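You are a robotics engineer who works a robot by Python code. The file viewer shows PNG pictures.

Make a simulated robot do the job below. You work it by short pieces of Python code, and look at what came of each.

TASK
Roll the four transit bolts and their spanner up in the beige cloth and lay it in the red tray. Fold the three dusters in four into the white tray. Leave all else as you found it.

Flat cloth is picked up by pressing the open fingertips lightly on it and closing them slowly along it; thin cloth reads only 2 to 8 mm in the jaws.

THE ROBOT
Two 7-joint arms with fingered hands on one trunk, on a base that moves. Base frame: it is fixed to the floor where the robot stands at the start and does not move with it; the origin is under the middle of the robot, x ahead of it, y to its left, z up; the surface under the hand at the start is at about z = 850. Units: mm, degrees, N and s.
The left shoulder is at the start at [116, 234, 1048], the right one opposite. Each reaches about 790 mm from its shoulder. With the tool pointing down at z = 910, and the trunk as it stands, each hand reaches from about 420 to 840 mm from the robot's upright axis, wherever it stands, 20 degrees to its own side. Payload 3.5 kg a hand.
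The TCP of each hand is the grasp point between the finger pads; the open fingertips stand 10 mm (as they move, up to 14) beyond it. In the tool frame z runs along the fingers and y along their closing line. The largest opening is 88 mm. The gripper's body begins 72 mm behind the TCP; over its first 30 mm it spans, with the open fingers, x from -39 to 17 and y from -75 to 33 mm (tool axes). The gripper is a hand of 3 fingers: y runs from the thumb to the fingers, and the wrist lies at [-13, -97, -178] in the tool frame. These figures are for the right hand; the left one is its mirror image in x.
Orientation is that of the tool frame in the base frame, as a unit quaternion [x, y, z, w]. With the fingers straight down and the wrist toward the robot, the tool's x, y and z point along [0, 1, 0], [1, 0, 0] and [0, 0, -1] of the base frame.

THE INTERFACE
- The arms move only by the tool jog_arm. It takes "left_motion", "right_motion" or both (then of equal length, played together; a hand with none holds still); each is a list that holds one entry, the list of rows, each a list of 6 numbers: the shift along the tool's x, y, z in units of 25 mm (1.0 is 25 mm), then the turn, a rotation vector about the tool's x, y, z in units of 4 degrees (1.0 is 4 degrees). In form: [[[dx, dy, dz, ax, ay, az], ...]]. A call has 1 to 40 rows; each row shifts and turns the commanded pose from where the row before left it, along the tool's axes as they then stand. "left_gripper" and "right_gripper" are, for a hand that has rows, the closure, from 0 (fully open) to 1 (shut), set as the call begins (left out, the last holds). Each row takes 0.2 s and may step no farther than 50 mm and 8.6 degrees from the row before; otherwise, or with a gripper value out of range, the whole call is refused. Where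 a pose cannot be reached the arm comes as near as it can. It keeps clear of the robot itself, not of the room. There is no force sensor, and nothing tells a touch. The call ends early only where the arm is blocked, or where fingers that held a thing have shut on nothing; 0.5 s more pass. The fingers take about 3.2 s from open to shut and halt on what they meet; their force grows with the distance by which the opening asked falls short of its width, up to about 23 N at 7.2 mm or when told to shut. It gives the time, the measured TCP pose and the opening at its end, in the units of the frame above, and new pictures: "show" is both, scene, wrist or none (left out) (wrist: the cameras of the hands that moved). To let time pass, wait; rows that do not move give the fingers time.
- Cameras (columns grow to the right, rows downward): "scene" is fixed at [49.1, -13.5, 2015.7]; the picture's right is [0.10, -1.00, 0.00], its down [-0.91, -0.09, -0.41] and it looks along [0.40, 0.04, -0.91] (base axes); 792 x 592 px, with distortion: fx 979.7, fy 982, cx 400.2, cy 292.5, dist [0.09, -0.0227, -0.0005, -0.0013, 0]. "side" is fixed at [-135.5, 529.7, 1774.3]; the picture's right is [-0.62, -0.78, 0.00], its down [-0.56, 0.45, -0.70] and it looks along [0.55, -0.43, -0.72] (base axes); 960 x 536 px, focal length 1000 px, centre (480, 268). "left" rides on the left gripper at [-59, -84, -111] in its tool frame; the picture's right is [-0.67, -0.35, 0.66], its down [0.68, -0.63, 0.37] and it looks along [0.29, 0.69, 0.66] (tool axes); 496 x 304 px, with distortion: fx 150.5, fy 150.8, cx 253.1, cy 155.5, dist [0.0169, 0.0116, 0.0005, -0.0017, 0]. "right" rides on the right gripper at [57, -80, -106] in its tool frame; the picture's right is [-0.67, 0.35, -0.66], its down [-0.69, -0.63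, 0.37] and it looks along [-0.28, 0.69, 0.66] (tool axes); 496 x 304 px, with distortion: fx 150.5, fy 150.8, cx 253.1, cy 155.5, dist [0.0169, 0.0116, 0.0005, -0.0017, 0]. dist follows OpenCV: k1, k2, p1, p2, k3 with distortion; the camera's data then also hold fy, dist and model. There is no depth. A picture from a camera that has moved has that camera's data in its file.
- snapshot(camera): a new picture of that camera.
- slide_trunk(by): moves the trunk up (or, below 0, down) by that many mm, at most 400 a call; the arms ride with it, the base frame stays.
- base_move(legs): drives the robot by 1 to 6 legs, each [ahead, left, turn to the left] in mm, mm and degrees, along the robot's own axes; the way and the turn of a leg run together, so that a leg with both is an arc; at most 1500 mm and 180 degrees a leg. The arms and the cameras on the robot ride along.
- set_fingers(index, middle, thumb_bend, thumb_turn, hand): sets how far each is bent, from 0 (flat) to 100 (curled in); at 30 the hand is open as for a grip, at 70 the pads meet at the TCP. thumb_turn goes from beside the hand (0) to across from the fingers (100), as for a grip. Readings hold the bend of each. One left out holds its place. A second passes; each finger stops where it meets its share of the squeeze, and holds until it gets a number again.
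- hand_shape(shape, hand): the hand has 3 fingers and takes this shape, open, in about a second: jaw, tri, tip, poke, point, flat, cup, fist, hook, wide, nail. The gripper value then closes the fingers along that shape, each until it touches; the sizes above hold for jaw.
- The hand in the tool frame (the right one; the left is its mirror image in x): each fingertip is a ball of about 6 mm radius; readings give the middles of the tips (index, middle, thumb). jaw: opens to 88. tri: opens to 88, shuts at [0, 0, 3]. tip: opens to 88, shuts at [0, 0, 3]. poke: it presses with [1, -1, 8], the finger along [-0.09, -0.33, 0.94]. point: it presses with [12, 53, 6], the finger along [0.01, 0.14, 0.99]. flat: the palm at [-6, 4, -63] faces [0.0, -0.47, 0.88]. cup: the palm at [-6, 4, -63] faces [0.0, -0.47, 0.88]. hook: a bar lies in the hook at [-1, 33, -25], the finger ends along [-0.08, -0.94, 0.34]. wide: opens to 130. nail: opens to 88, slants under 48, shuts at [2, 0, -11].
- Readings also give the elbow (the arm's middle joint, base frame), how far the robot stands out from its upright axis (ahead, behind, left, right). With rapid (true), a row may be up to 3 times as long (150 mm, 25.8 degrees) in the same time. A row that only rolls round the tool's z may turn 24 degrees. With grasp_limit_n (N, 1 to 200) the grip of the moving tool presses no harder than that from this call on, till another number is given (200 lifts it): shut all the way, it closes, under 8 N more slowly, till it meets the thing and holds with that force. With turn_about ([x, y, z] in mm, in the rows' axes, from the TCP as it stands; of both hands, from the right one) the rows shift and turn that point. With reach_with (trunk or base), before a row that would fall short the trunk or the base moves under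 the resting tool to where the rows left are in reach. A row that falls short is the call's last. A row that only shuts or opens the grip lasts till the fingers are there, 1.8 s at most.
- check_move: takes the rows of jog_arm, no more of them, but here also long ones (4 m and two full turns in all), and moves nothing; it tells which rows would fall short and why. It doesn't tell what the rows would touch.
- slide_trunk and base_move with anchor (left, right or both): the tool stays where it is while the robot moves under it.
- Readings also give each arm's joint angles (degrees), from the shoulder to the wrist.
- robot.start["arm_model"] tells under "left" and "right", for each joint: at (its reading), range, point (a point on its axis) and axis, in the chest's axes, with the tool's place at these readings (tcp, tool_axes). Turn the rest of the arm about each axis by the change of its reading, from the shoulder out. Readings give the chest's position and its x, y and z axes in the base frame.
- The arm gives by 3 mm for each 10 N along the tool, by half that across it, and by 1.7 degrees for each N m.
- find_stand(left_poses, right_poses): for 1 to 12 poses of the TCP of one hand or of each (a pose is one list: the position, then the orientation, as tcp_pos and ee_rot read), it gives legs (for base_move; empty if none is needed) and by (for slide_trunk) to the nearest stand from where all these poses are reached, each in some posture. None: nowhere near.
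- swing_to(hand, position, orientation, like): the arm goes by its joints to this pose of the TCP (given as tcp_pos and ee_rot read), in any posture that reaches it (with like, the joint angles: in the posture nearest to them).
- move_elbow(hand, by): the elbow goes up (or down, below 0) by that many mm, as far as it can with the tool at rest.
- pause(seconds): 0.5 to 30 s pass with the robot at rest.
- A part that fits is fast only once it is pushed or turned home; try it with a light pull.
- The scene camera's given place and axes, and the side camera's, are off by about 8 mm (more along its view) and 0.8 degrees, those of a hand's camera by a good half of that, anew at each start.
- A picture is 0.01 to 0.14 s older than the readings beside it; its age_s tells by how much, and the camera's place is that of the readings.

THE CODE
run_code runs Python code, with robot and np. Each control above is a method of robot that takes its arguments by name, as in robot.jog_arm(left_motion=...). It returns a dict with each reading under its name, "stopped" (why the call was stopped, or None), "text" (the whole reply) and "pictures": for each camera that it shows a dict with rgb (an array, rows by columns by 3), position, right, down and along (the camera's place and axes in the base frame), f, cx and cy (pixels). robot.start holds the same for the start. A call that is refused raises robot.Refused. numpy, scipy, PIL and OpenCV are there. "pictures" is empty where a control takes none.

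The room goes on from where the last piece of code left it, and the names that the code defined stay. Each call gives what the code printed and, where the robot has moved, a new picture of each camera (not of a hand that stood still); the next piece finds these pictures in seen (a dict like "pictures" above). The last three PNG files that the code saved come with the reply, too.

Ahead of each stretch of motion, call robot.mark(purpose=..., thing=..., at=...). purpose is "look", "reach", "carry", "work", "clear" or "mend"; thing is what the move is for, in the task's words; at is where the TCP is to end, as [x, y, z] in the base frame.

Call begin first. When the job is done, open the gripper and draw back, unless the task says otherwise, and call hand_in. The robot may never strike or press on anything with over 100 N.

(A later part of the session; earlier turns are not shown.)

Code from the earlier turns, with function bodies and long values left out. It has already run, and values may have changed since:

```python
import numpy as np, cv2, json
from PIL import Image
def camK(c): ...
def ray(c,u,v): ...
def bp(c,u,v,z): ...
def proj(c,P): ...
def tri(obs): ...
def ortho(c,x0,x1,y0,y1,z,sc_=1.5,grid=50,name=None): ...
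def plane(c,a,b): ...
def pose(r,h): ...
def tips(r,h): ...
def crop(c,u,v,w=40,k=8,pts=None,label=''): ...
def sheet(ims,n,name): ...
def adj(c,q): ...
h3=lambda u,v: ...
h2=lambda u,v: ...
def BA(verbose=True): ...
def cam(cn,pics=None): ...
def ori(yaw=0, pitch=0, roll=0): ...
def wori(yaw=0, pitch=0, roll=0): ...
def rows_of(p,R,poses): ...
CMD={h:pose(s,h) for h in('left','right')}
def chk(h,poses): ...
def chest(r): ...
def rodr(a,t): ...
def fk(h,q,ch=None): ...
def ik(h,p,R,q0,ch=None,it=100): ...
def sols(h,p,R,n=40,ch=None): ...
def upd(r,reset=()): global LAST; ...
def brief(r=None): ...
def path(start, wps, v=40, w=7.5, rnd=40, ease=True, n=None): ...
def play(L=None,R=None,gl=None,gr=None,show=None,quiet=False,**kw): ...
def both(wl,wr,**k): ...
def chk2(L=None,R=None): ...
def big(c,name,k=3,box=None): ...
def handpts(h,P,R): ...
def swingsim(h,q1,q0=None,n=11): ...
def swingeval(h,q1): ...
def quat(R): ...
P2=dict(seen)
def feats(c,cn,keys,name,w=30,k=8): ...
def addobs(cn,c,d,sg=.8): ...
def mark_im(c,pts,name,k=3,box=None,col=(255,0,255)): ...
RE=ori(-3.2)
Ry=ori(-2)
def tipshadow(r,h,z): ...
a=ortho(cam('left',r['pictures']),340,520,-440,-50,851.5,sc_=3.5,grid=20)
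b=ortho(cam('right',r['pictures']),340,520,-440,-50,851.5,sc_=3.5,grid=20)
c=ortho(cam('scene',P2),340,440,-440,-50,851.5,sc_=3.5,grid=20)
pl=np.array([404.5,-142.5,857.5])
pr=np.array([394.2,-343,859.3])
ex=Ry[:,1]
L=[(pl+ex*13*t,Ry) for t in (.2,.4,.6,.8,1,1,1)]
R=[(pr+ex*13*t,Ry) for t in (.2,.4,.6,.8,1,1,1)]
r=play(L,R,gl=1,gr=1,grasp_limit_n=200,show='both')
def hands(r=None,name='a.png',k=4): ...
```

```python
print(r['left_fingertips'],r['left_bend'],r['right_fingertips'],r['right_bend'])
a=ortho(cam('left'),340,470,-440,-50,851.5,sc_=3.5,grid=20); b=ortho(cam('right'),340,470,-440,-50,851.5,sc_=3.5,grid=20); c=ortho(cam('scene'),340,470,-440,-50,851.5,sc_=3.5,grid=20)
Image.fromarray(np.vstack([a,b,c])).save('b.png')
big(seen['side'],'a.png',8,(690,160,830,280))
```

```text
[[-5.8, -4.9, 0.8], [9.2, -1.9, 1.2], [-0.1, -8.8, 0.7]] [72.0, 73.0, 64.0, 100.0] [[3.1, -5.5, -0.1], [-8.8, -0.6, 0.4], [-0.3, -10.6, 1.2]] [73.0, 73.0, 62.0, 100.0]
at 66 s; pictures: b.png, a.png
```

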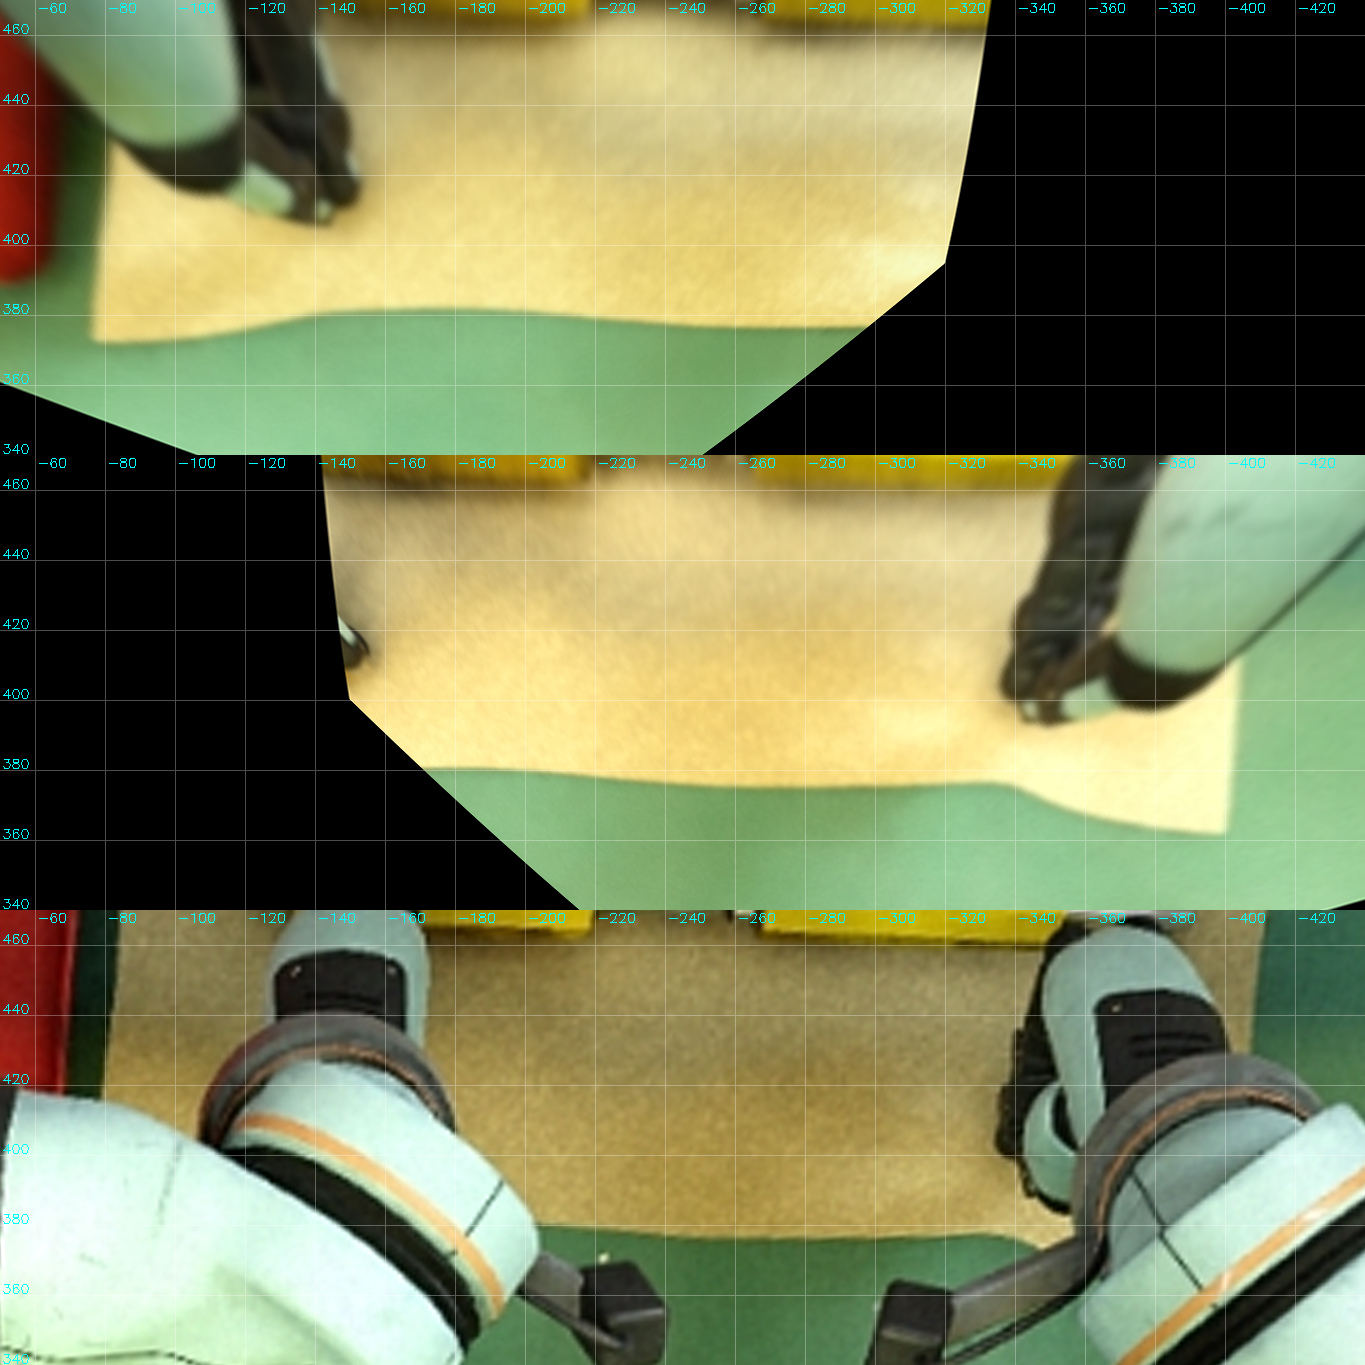

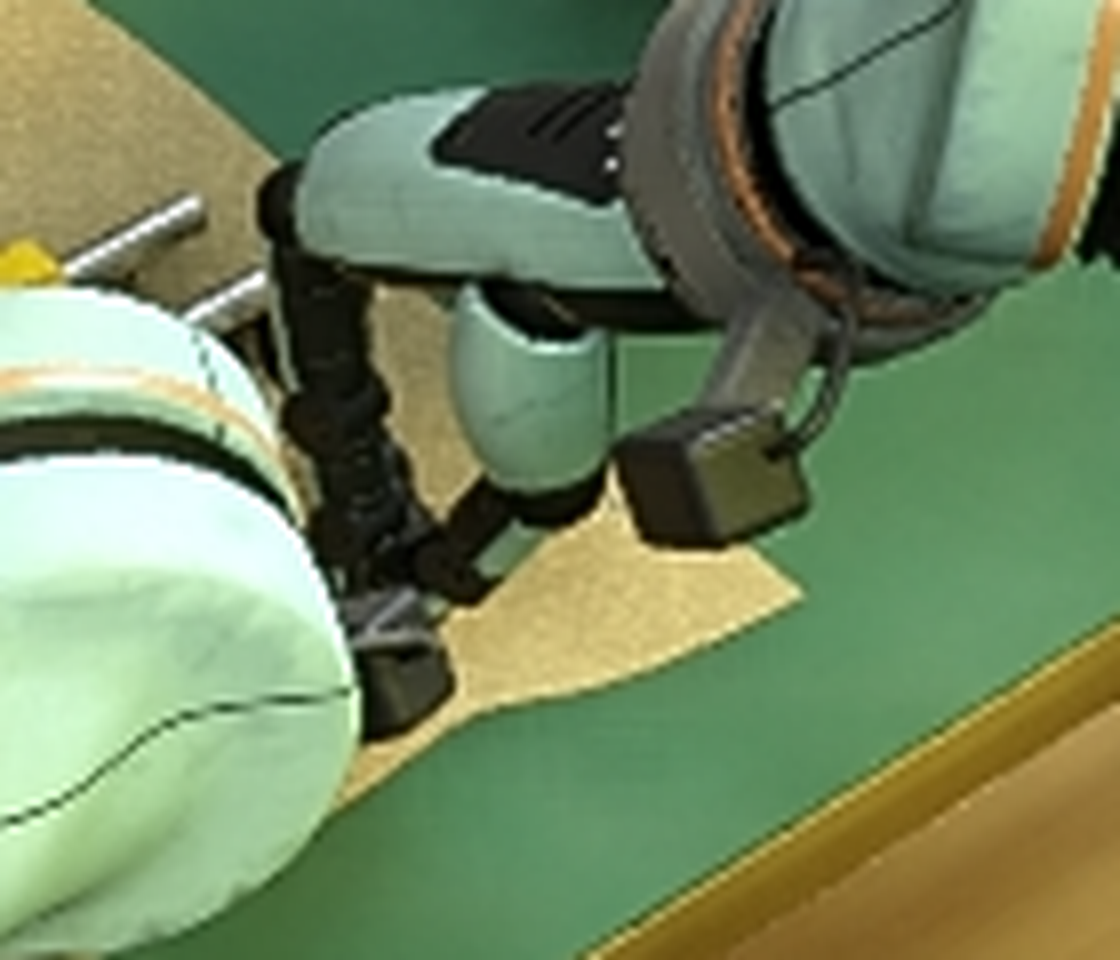

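```python
robot.mark(purpose='work',thing='lift the near edge of the beige cloth',at=(CMD['left'][0]+[5,0,20]).tolist())
L,R=both([(CMD['left'][0]+[5,0,20],Ry)],[(CMD['right'][0]+[5,0,20],Ry)],v=8)
r=play(L,R,show='both'); print(r['left_fingertips'],r['left_bend'],r['right_fingertips'],r['right_bend']); hands(r)
```

```text
STOPPED stopped in row 1 (right hand): the held thing left the tool; the commanded pose is now the measured one time_s: 66.5
left_tcp_pos: [416.9, -143.7, 861.3]
left_ee_rot: [0.721, 0.693, 0.0, -0.001]
left_gripper_width: 0.0
left_shape: jaw
left_bend: [71.0, 72.0, 70.0, 100.0]
left_fingertips: [[-6.1, 0.1, 3.3], [7.8, -1.0, 4.2], [0.6, -8.3, 3.2]]
left_joint angles: [85.7, 56.3, -62.1, 133.1, 89.7, -117.2, 128.2]
left_elbow: [310.0, 159.0, 1019.0]
right_tcp_pos: [407.7, -343.1, 861.6]
right_ee_rot: [0.719, 0.695, 0.001, 0.001]
right_gripper_width: 0.0
right_shape: jaw
right_bend: [71.0, 72.0, 68.0, 100.0]
right_fingertips: [[5.2, -1.0, 2.2], [-10.0, -0.5, 3.4], [-0.7, -9.4, 3.1]]
right_joint angles: [
t 66.5 stopped stopped in row 1 (right hand): the held thing left the tool; the commanded pose is now the measured one base [-56.8, -239.8, -0.2] chest [-0.7, -240.4, 1042.9]
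  left [ 416.9 -143.7  861.3] err [ -5.6  -0.7 -16.2] 0.3 w 0.0 q [86, 56, -62, 133, 90, -117, 128] el [310.0, 159.0, 1019.0]
  right [ 407.7 -343.1  861.6] err [ -4.5   0.4 -17.7] 0.2 w 0.0 q [90, 58, -67, 135, 92, -118, 136] el [312.0, -640.0, 1039.0]
Traceback (most recent call last):
  File "code32", line 4, in <module>
    r=play(L,R,show='both'); print(r['left_fingertips'],r['left_bend'],r['right_fingertips'],r['right_bend']); hands(r)
  File "code11", line 33, in play
    raise RuntimeError('stopped')
RuntimeError: stopped
at 67 s; pictures: scene, side
```

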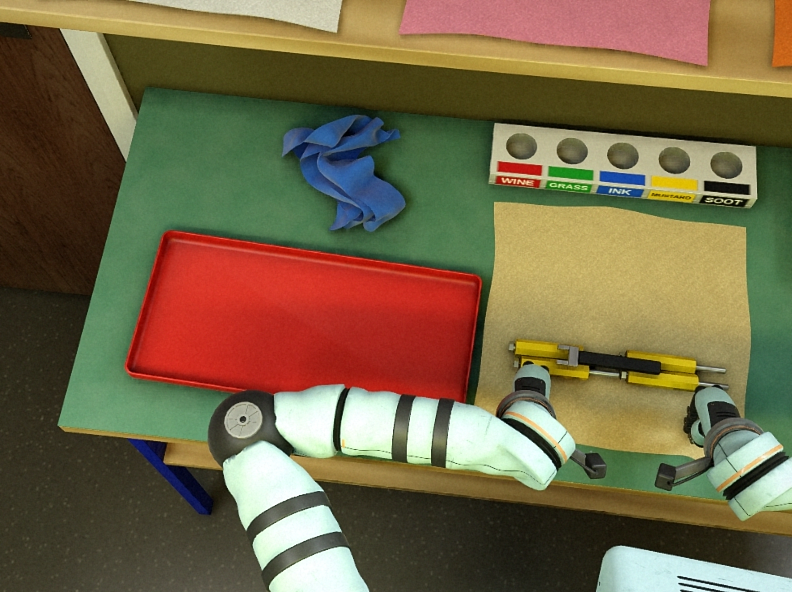

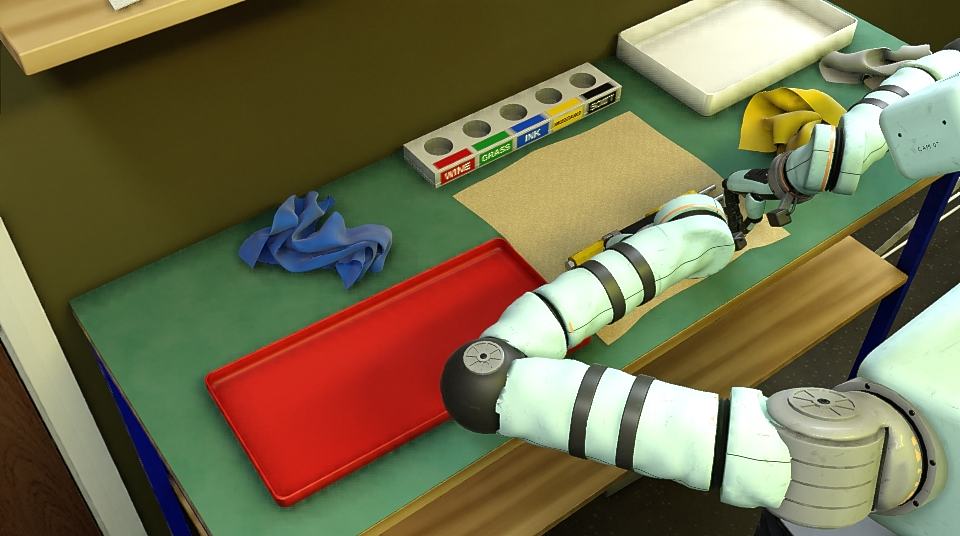

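```python
L,R=both([(CMD['left'][0]+[-3,0,16],Ry)],[(CMD['right'][0]+[-3,0,16],Ry)],v=8)
r=play(L,R,show='both'); print(r['left_fingertips'],r['left_bend'],r['right_fingertips'],r['right_bend']); hands(r)
```

```text
t 69.9 stopped None base [-56.8, -239.8, -0.2] chest [-0.4, -240.5, 1042.9]
  left [ 413.8 -143.5  877.3] err [-0.1  0.2  0. ] 0.3 w 0.0 q [88, 57, -62, 134, 93, -118, 129] el [311.0, 159.0, 1033.0]
  right [ 404.7 -343.3  877.2] err [ 0.  -0.2 -0.4] 0.1 w 0.0 q [93, 59, -67, 136, 95, -119, 137] el [312.0, -640.0, 1053.0]
[[-4.6, 3.0, 3.8], [10.6, 1.9, 3.3], [1.2, -3.6, 2.8]] [70.0, 71.0, 70.0, 100.0] [[6.6, 0.9, 3.6], [-10.3, 2.4, 3.6], [-1.7, -0.8, 1.3]] [70.0, 71.0, 71.0, 100.0]
at 70 s; pictures: scene, right, left, side, a.png
```

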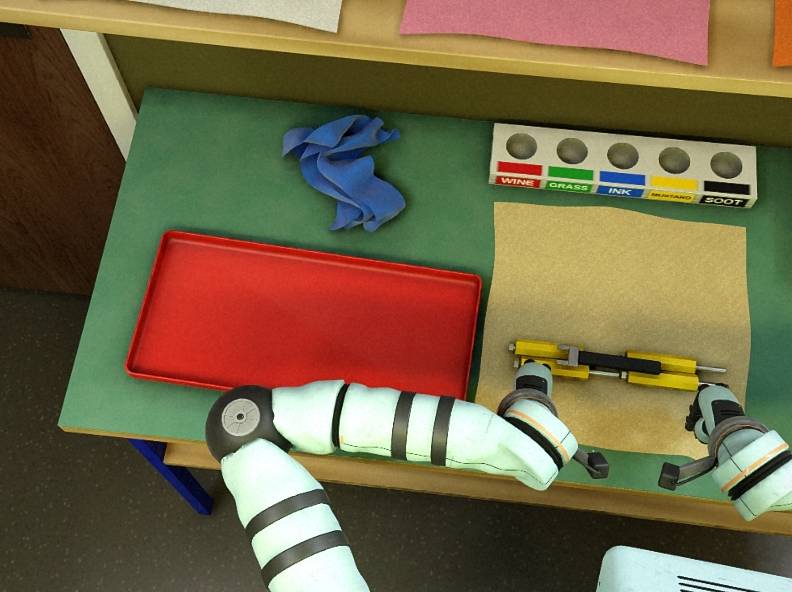

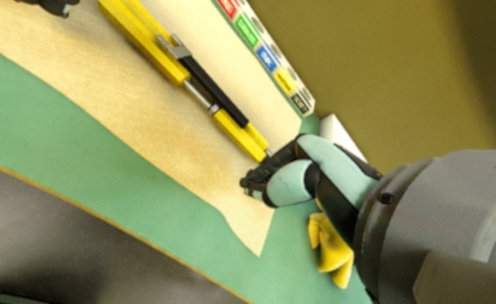

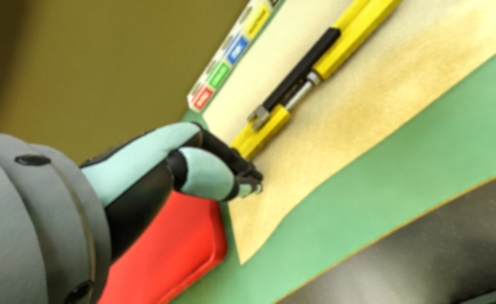

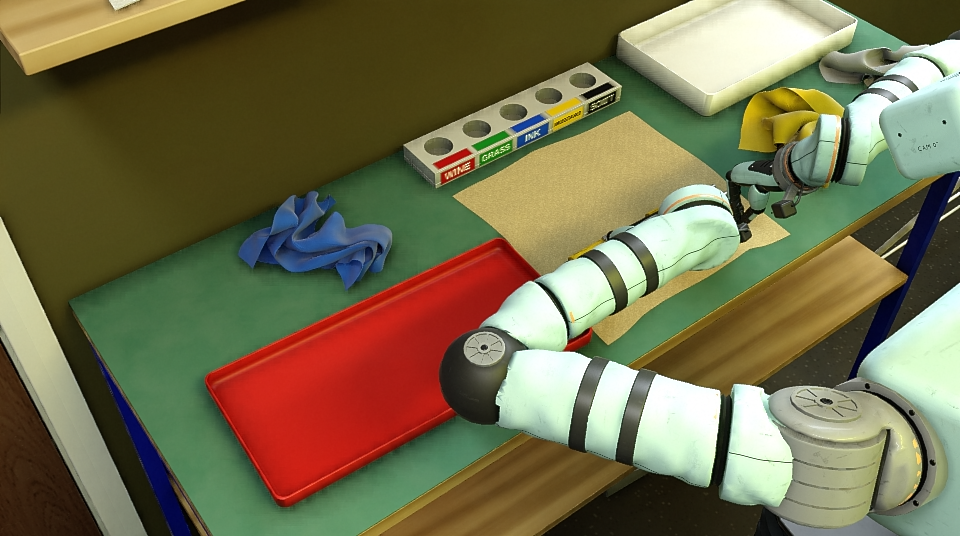

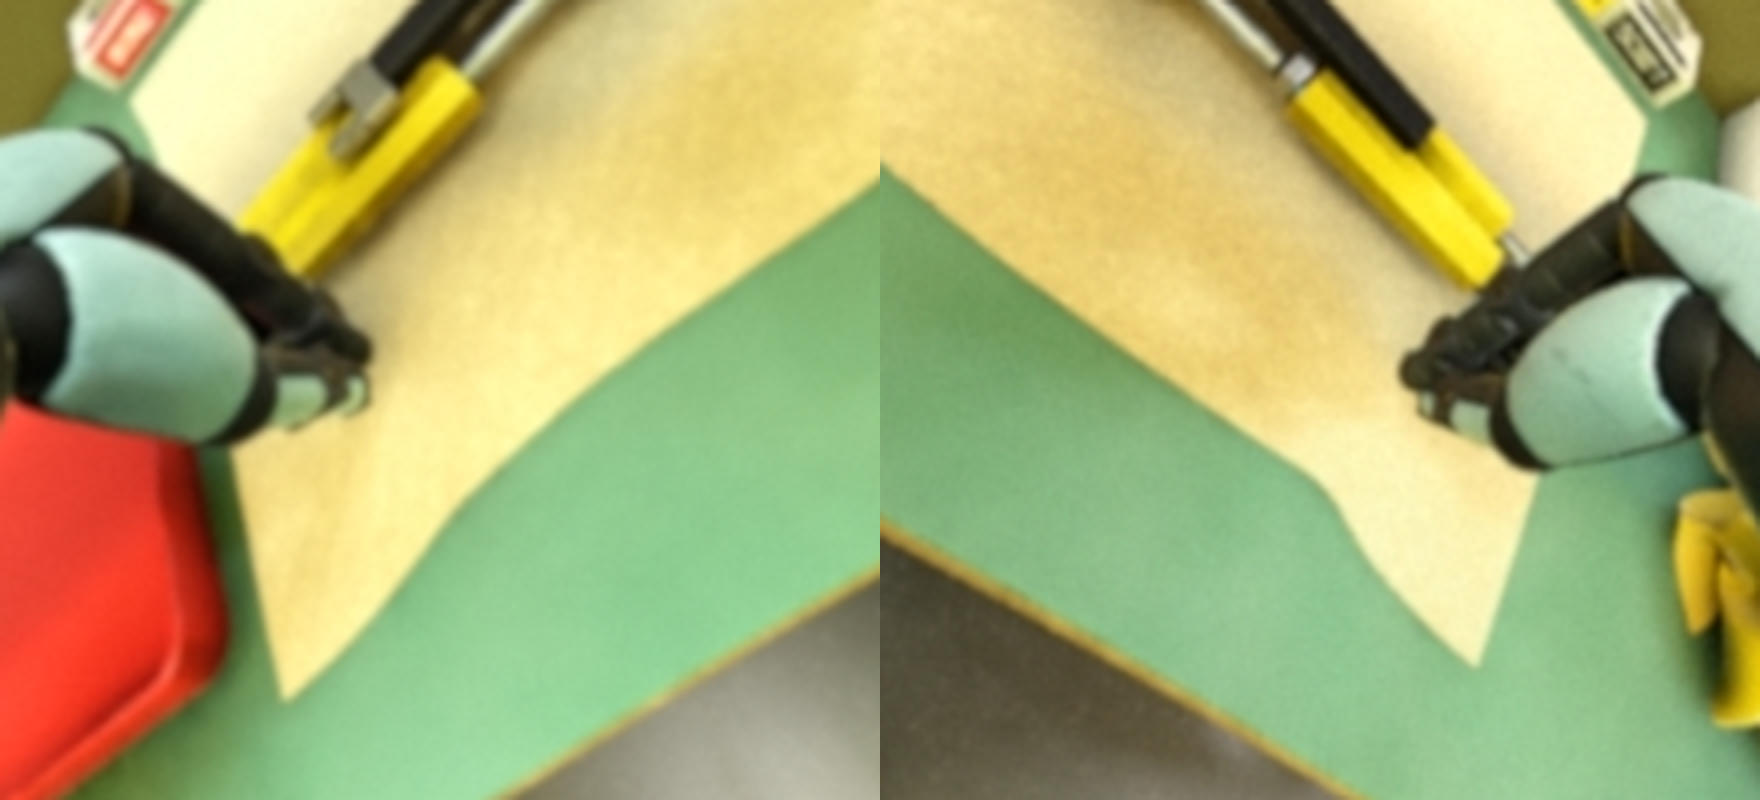

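```python
robot.mark(purpose='mend',thing='pinch the near edge of the beige cloth again',at=[421,-143,855])
pl=np.array([421.5,-143,855.3]); pr=np.array([415.5,-343,856.8])
L,R=both([(pl+[0,0,14],Ry)],[(pr+[0,0,14],Ry)],n=8); play(L,R,gl=0.43,gr=0.43,quiet=True)
L,R=both([(pl,Ry)],[(pr,Ry)],v=5,rnd=0)
r=play(L,R,show='wrist'); print(tips(r,'left'),tips(r,'right'),r['left_fingertips'],r['right_fingertips']); hands(r,'a.png')
L=[(pl+ex*8*t,Ry) for t in (.33,.67,1)]; R=[(pr+ex*8*t,Ry) for t in (.33,.67,1)]
r=play(L,R,gl=.61,gr=.61,show='wrist'); print(tips(r,'left'),tips(r,'right'),r['left_fingertips'],r['right_fingertips']); hands(r,'b.png')
```

```text
t 73.3 stopped None base [-56.8, -239.8, -0.2] chest [-2.7, -240.5, 1043.4]
  left [ 421.3 -142.8  859.8] err [-0.2  0.2  4.5] 0.2 w 49.9 q [85, 56, -62, 132, 88, -116, 127] el [309.0, 160.0, 1017.0]
  right [ 415.6 -342.9  860.1] err [0.1 0.1 3.3] 0.3 w 49.1 q [89, 58, -67, 134, 90, -117, 134] el [312.0, -639.0, 1036.0]
[[ 452.6 -148.9  856.4]
 [ 453.  -134.7  857.4]
 [ 390.1 -141.9  858. ]] [[ 447.1 -339.4  857. ]
 [ 445.9 -353.9  858.1]
 [ 384.5 -341.6  858.3]] [[-4.9, 31.5, 3.5], [9.3, 31.4, 2.5], [-0.2, -31.2, 1.7]] [[4.7, 31.3, 3.3], [-9.9, 30.7, 2.2], [0.2, -31.1, 1.6]]
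t 74.4 stopped None base [-56.9, -239.8, -0.2] chest [-2.8, -240.7, 1043.1]
  left [ 427.3 -143.6  859.3] err [-2.2 -0.3  4. ] 0.4 w 33.3 q [85, 56, -62, 130, 88, -115, 125] el [310.0, 159.0, 1016.0]
  right [ 423.3 -343.2  858.2] err [-0.2  0.1  1.4] 0.2 w 26.5 q [89, 57, -67, 132, 89, -116, 132] el [312.1, -639.0, 1033.0]
[[ 440.  -148.5  858.5]
 [ 448.2 -135.2  858.2]
 [ 404.5 -142.9  856.9]] [[ 432.4 -338.8  858. ]
 [ 443.2 -352.4  857.4]
 [ 420.8 -341.3  861.9]] [[-4.4, 12.9, 0.7], [9.2, 20.6, 1.0], [-0.2, -22.8, 2.5]] [[4.7, 8.9, 0.2], [-8.5, 20.2, 0.9], [1.8, -2.6, -3.7]]
at 74 s; pictures: scene, right, left, side, a.png, b.png
```

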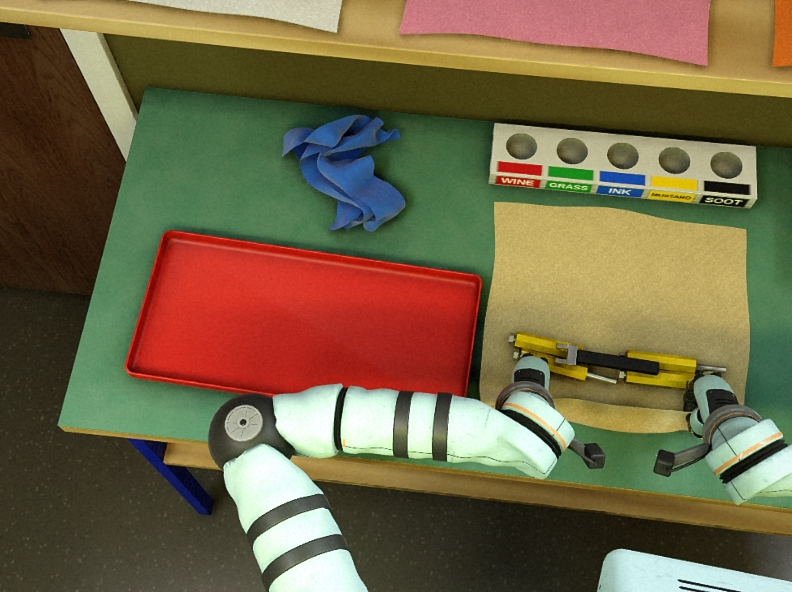

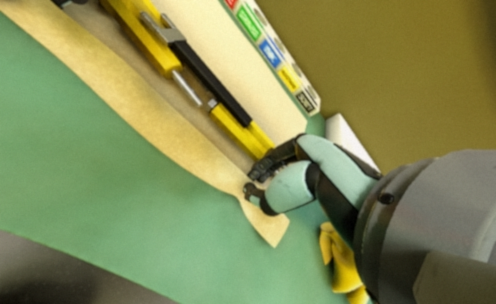

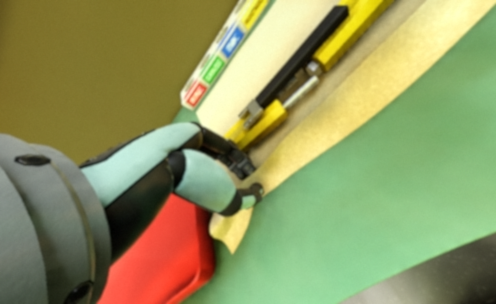

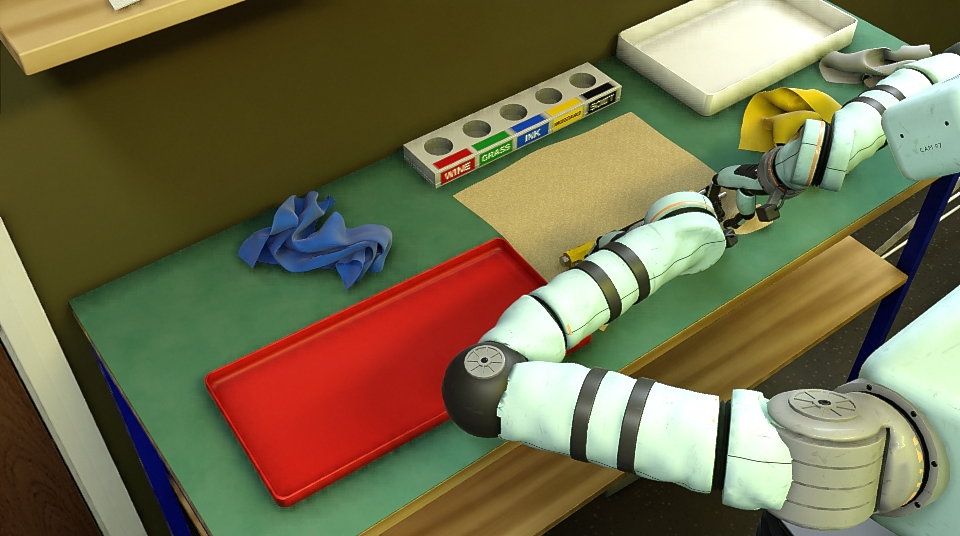

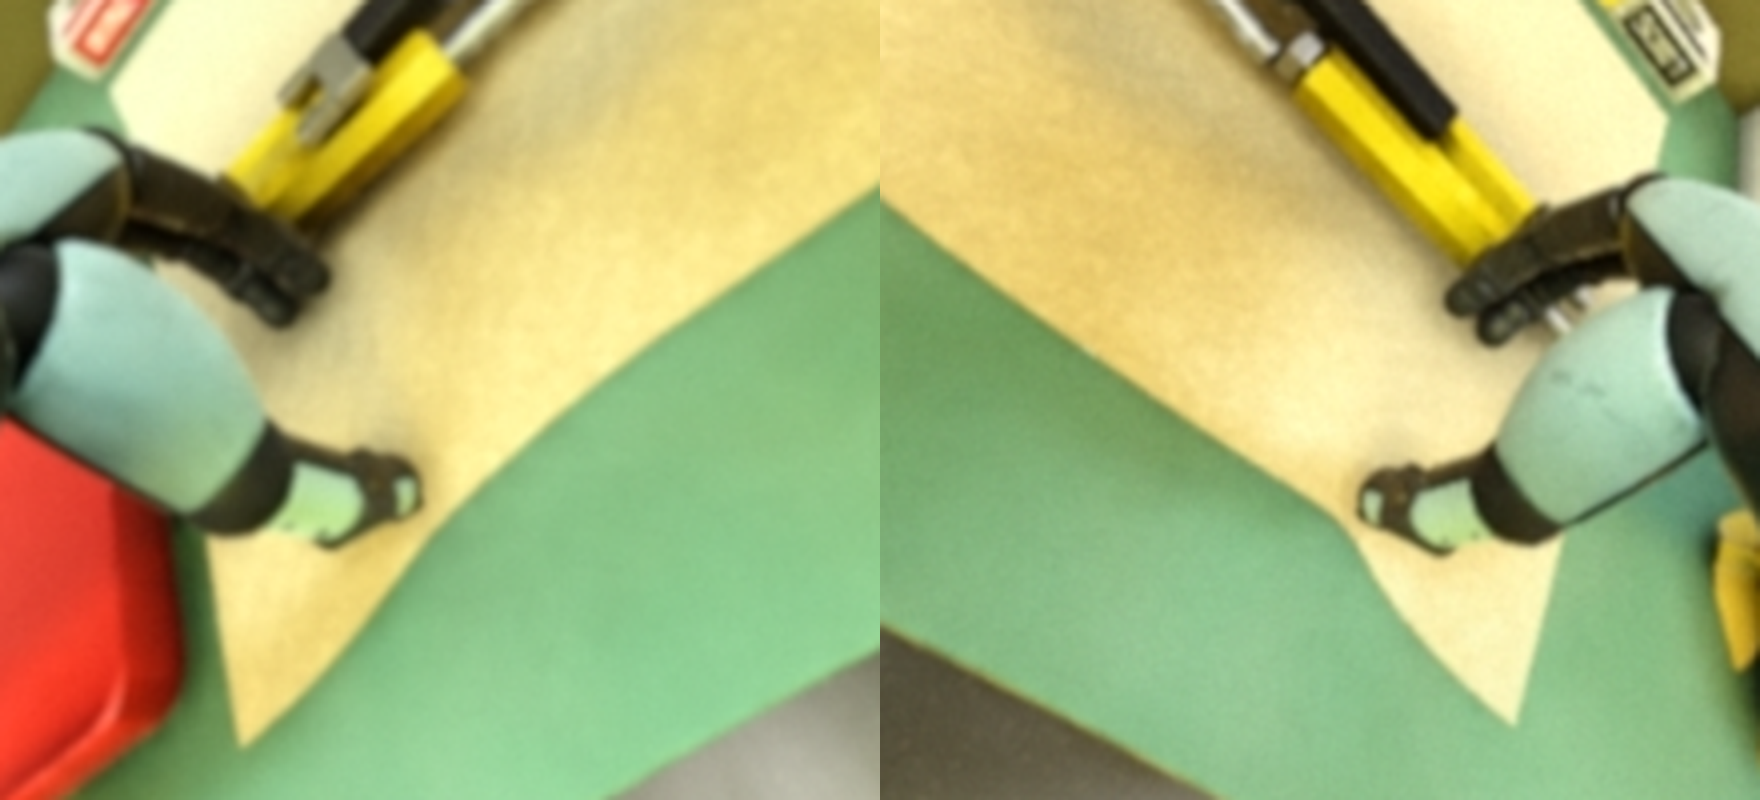

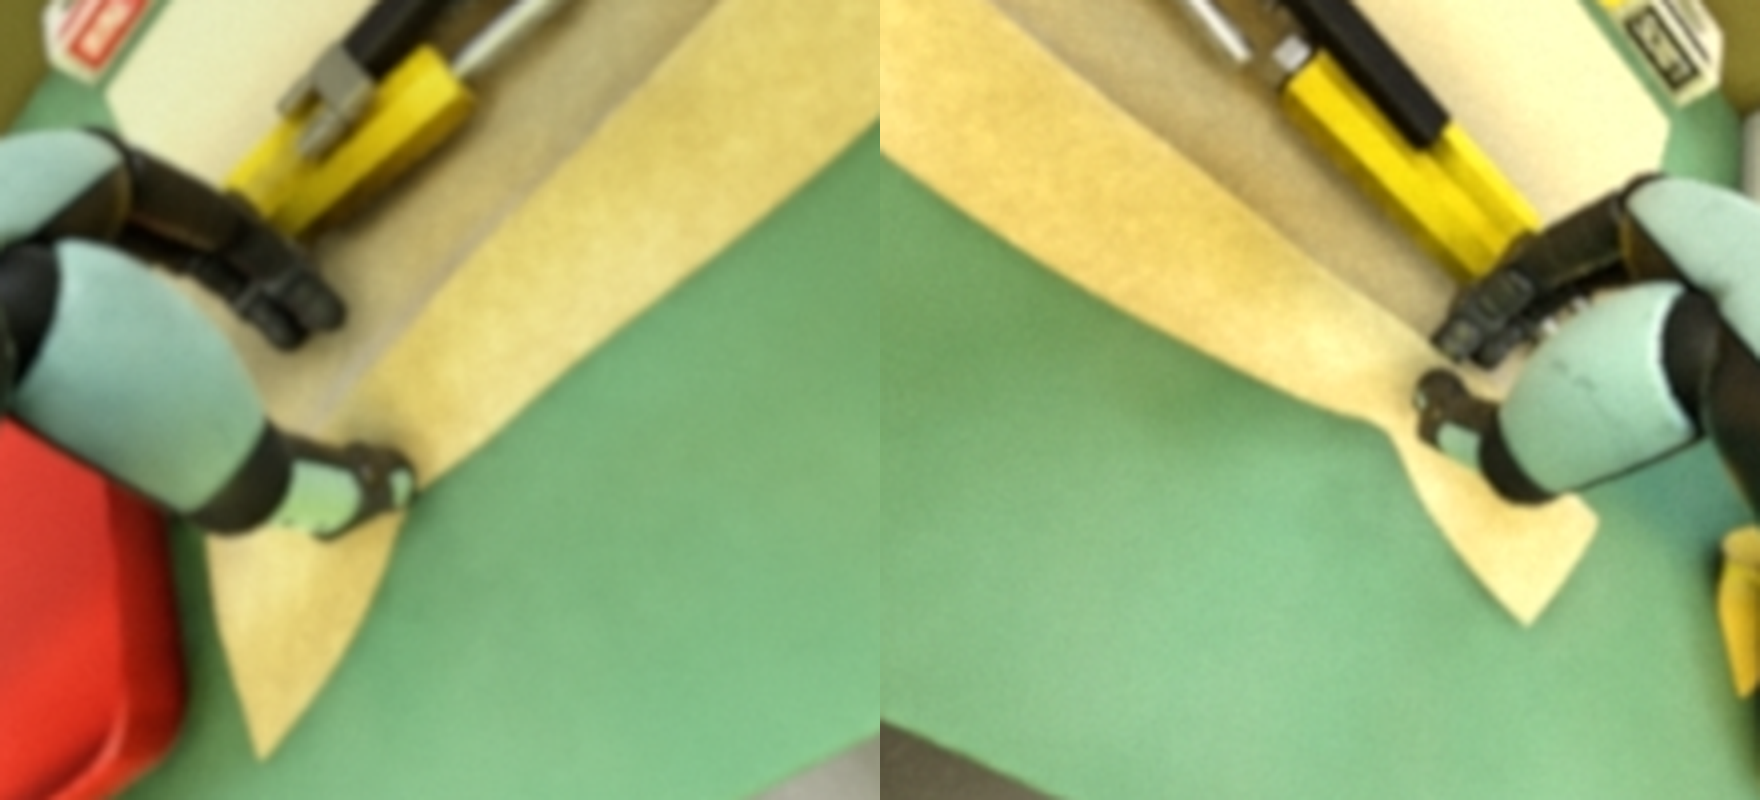

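```python
pl=CMD['left'][0]; pr=CMD['right'][0]
L=[(pl+ex*6*t+[0,0,1.0*t],Ry) for t in (.25,.5,.75,1,1,1,1,1,1)]; R=[(pr+ex*4*t+[0,0,.5*t],Ry) for t in (.25,.5,.75,1,1,1,1,1,1)]
r=play(L,R,gl=1,gr=1,show='wrist'); print(tips(r,'left'),tips(r,'right'),r['left_fingertips'],r['right_fingertips'],r['left_bend'],r['right_bend']); hands(r,'b.png')
```

```text
t 77.9 stopped None base [-56.8, -239.8, -0.2] chest [-2.7, -240.5, 1043.1]
  left [ 434.6 -144.1  859.7] err [-0.9 -0.6  3.4] 0.4 w 31.2 q [85, 56, -61, 129, 87, -114, 123] el [311.0, 157.0, 1014.0]
  right [ 426.9 -342.6  859.9] err [-0.6  0.8  2.6] 0.3 w 3.4 q [89, 57, -66, 131, 89, -115, 131] el [312.1, -639.0, 1033.0]
[[ 456.5 -149.7  856.1]
 [ 455.4 -135.7  856.7]
 [ 415.2 -142.9  857.9]] [[ 430.7 -336.9  856.9]
 [ 435.4 -350.3  857.1]
 [ 423.4 -344.7  860.2]] [[-4.7, 22.1, 3.7], [9.2, 20.4, 3.1], [0.4, -19.4, 1.7]] [[5.8, 3.6, 3.0], [-7.4, 8.7, 2.8], [-2.2, -3.4, -0.3]] [55.0, 56.0, 57.0, 100.0] [71.0, 69.0, 68.0, 100.0]
at 78 s; pictures: scene, right, left, side, b.png
```

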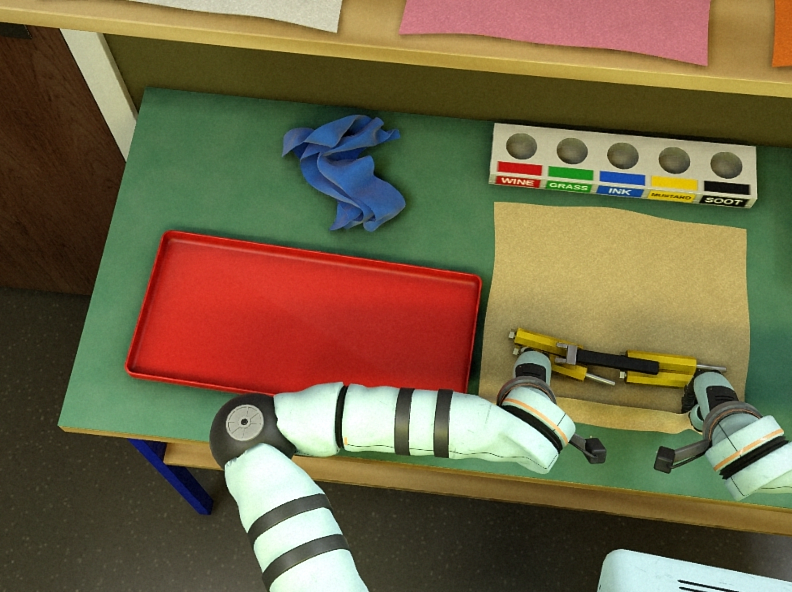

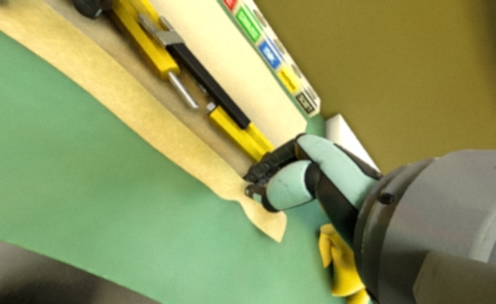

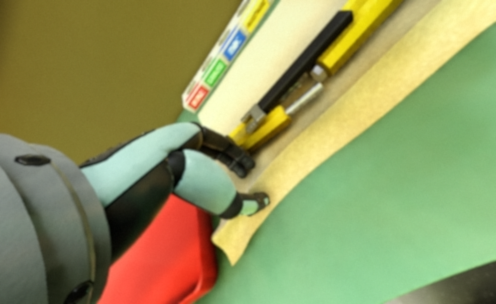

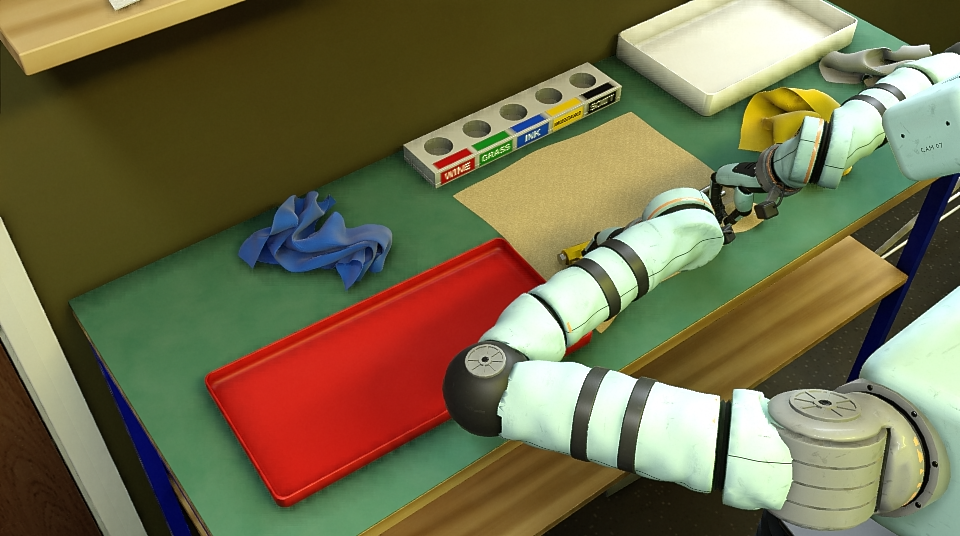

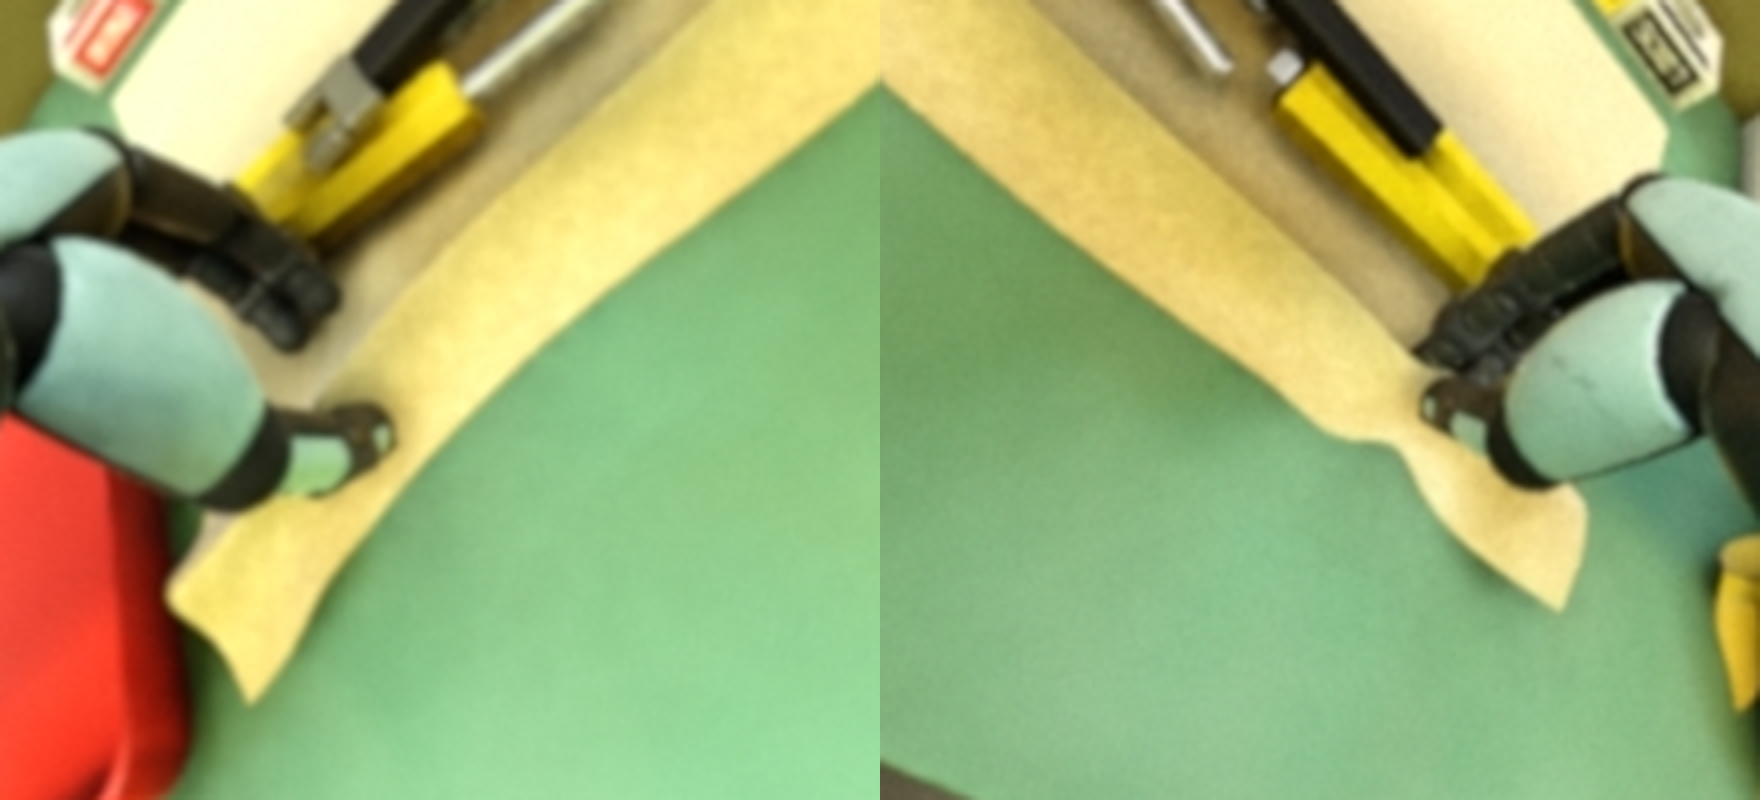

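```python
pl=CMD['left'][0]
L=[(pl+np.array([-1,0,2.0])*t,Ry) for t in (.4,.7,1,1,1,1,1,1,1)]
r=play(L,gl=1,show='wrist'); print(tips(r,'left'),r['left_fingertips'],r['left_bend']); hands(r,'b.png')
```

```text
t 80.9 stopped None base [-56.8, -239.8, -0.2] chest [-1.9, -240.2, 1043.1]
  left [ 433.9 -143.5  860.2] err [-0.6 -0.   1.9] 0.3 w 35.1 q [85, 56, -61, 130, 88, -115, 124] el [310.0, 158.0, 1015.0]
  right [ 427.  -342.6  859.9] err [-0.5  0.8  2.6] 0.1 w 3.6 q [89, 57, -66, 131, 89, -115, 131] el [312.0, -639.0, 1034.0]
[[ 457.4 -149.3  857.5]
 [ 459.6 -135.2  856.8]
 [ 410.4 -140.9  858.5]] [[-4.9, 23.7, 2.7], [9.3, 25.3, 3.4], [1.7, -23.6, 1.7]] [54.0, 53.0, 54.0, 100.0]
at 81 s; pictures: scene, left, side, b.png
```

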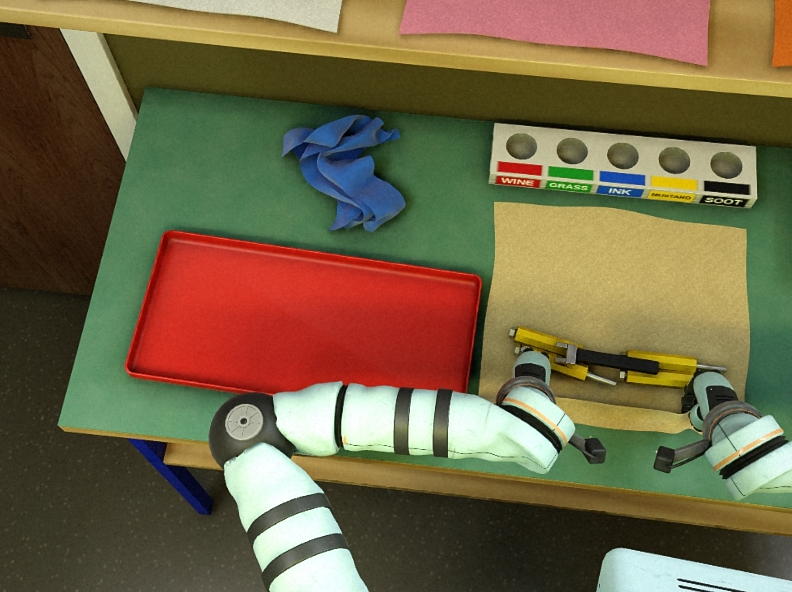

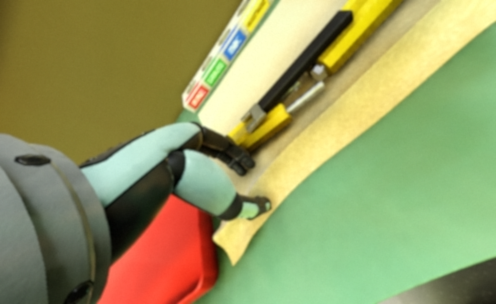

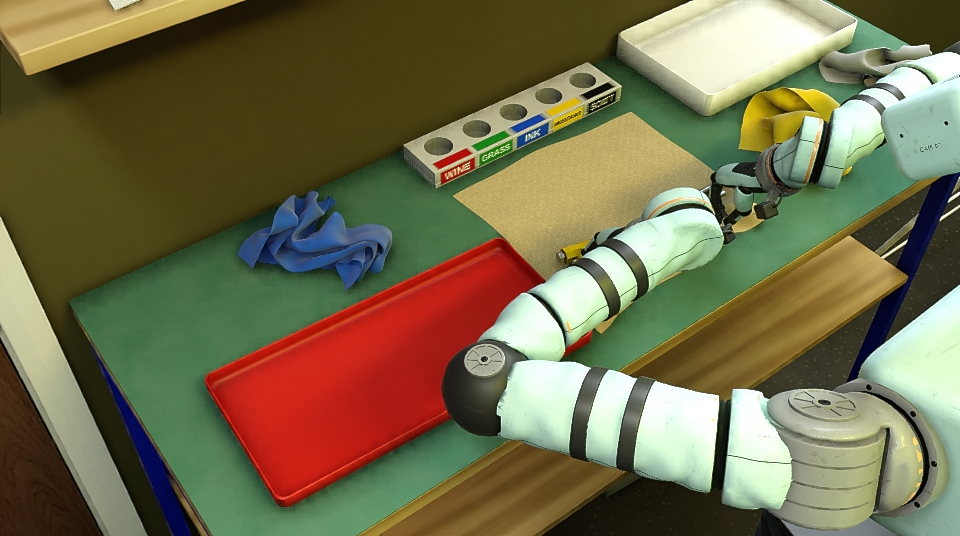

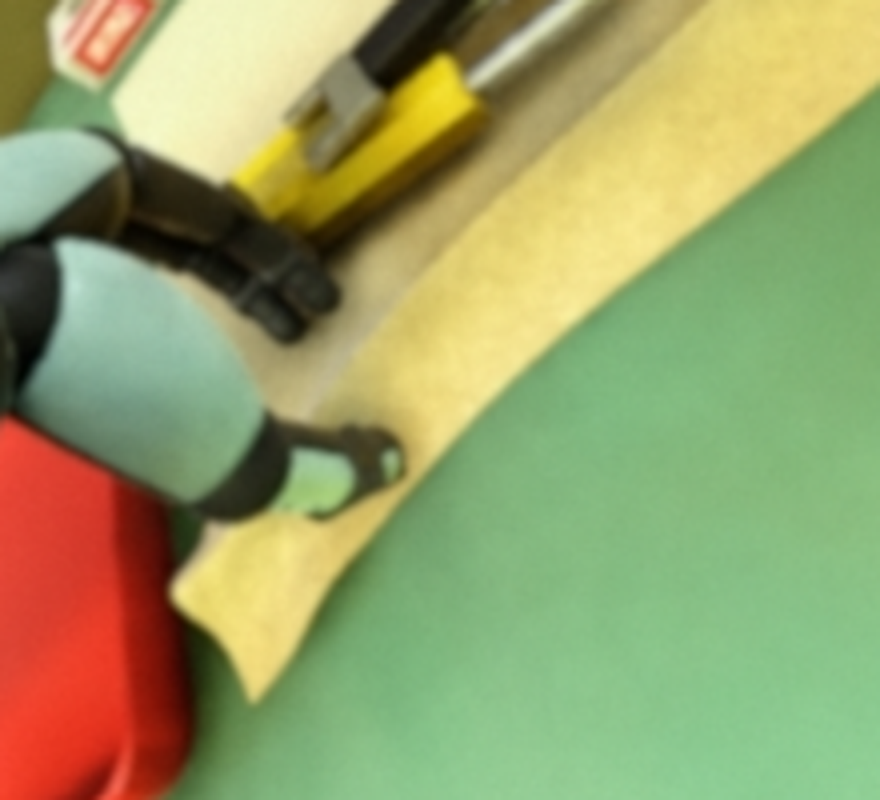

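```python
pl=CMD['left'][0]
r=play([(pl+[-2,0,.5],Ry)]*2,gl=0.55); print(r['left_fingertips'],r['left_bend'])
pl=CMD['left'][0]
r=play([(pl+[1,0,0],Ry),(pl+[2,0,0],Ry),(pl+[3,0,0],Ry),(pl+[3,0,0],Ry)],gl=0.78,show='wrist'); print(tips(r,'left'),r['left_fingertips'],r['left_bend']); hands(r,'b.png')
```

```text
t 81.7 stopped None base [-56.8, -239.8, -0.2] chest [-1.7, -240.2, 1043.0]
  left [ 432.2 -143.3  860. ] err [-0.3  0.2  1.2] 0.3 w 40.0 q [85, 56, -62, 130, 88, -115, 124] el [310.0, 158.0, 1016.0]
  right [ 427.1 -342.6  859.9] err [-0.4  0.8  2.6] 0.1 w 3.6 q [89, 57, -66, 131, 89, -115, 131] el [312.0, -639.0, 1034.0]
[[-5.3, 26.3, 3.4], [9.3, 25.5, 2.9], [0.3, -26.5, 2.5]] [52.0, 52.0, 51.0, 100.0]
t 83.0 stopped None base [-56.8, -239.8, -0.2] chest [-1.7, -240.2, 1043.0]
  left [ 434.6 -143.7  859.1] err [-0.9 -0.2  0.3] 0.3 w 14.6 q [85, 56, -62, 129, 87, -114, 124] el [310.0, 157.0, 1015.0]
  right [ 427.1 -342.6  859.9] err [-0.4  0.8  2.6] 0.1 w 3.6 q [89, 57, -66, 131, 89, -115, 131] el [312.0, -639.0, 1034.0]
[[ 443.3 -149.1  857.2]
 [ 445.8 -134.5  857.3]
 [ 433.1 -146.   860.3]] [[-5.1, 8.9, 1.9], [9.6, 10.8, 1.8], [-2.4, -1.4, -1.2]] [70.0, 67.0, 66.0, 100.0]
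at 83 s; pictures: scene, left, side, b.png
```

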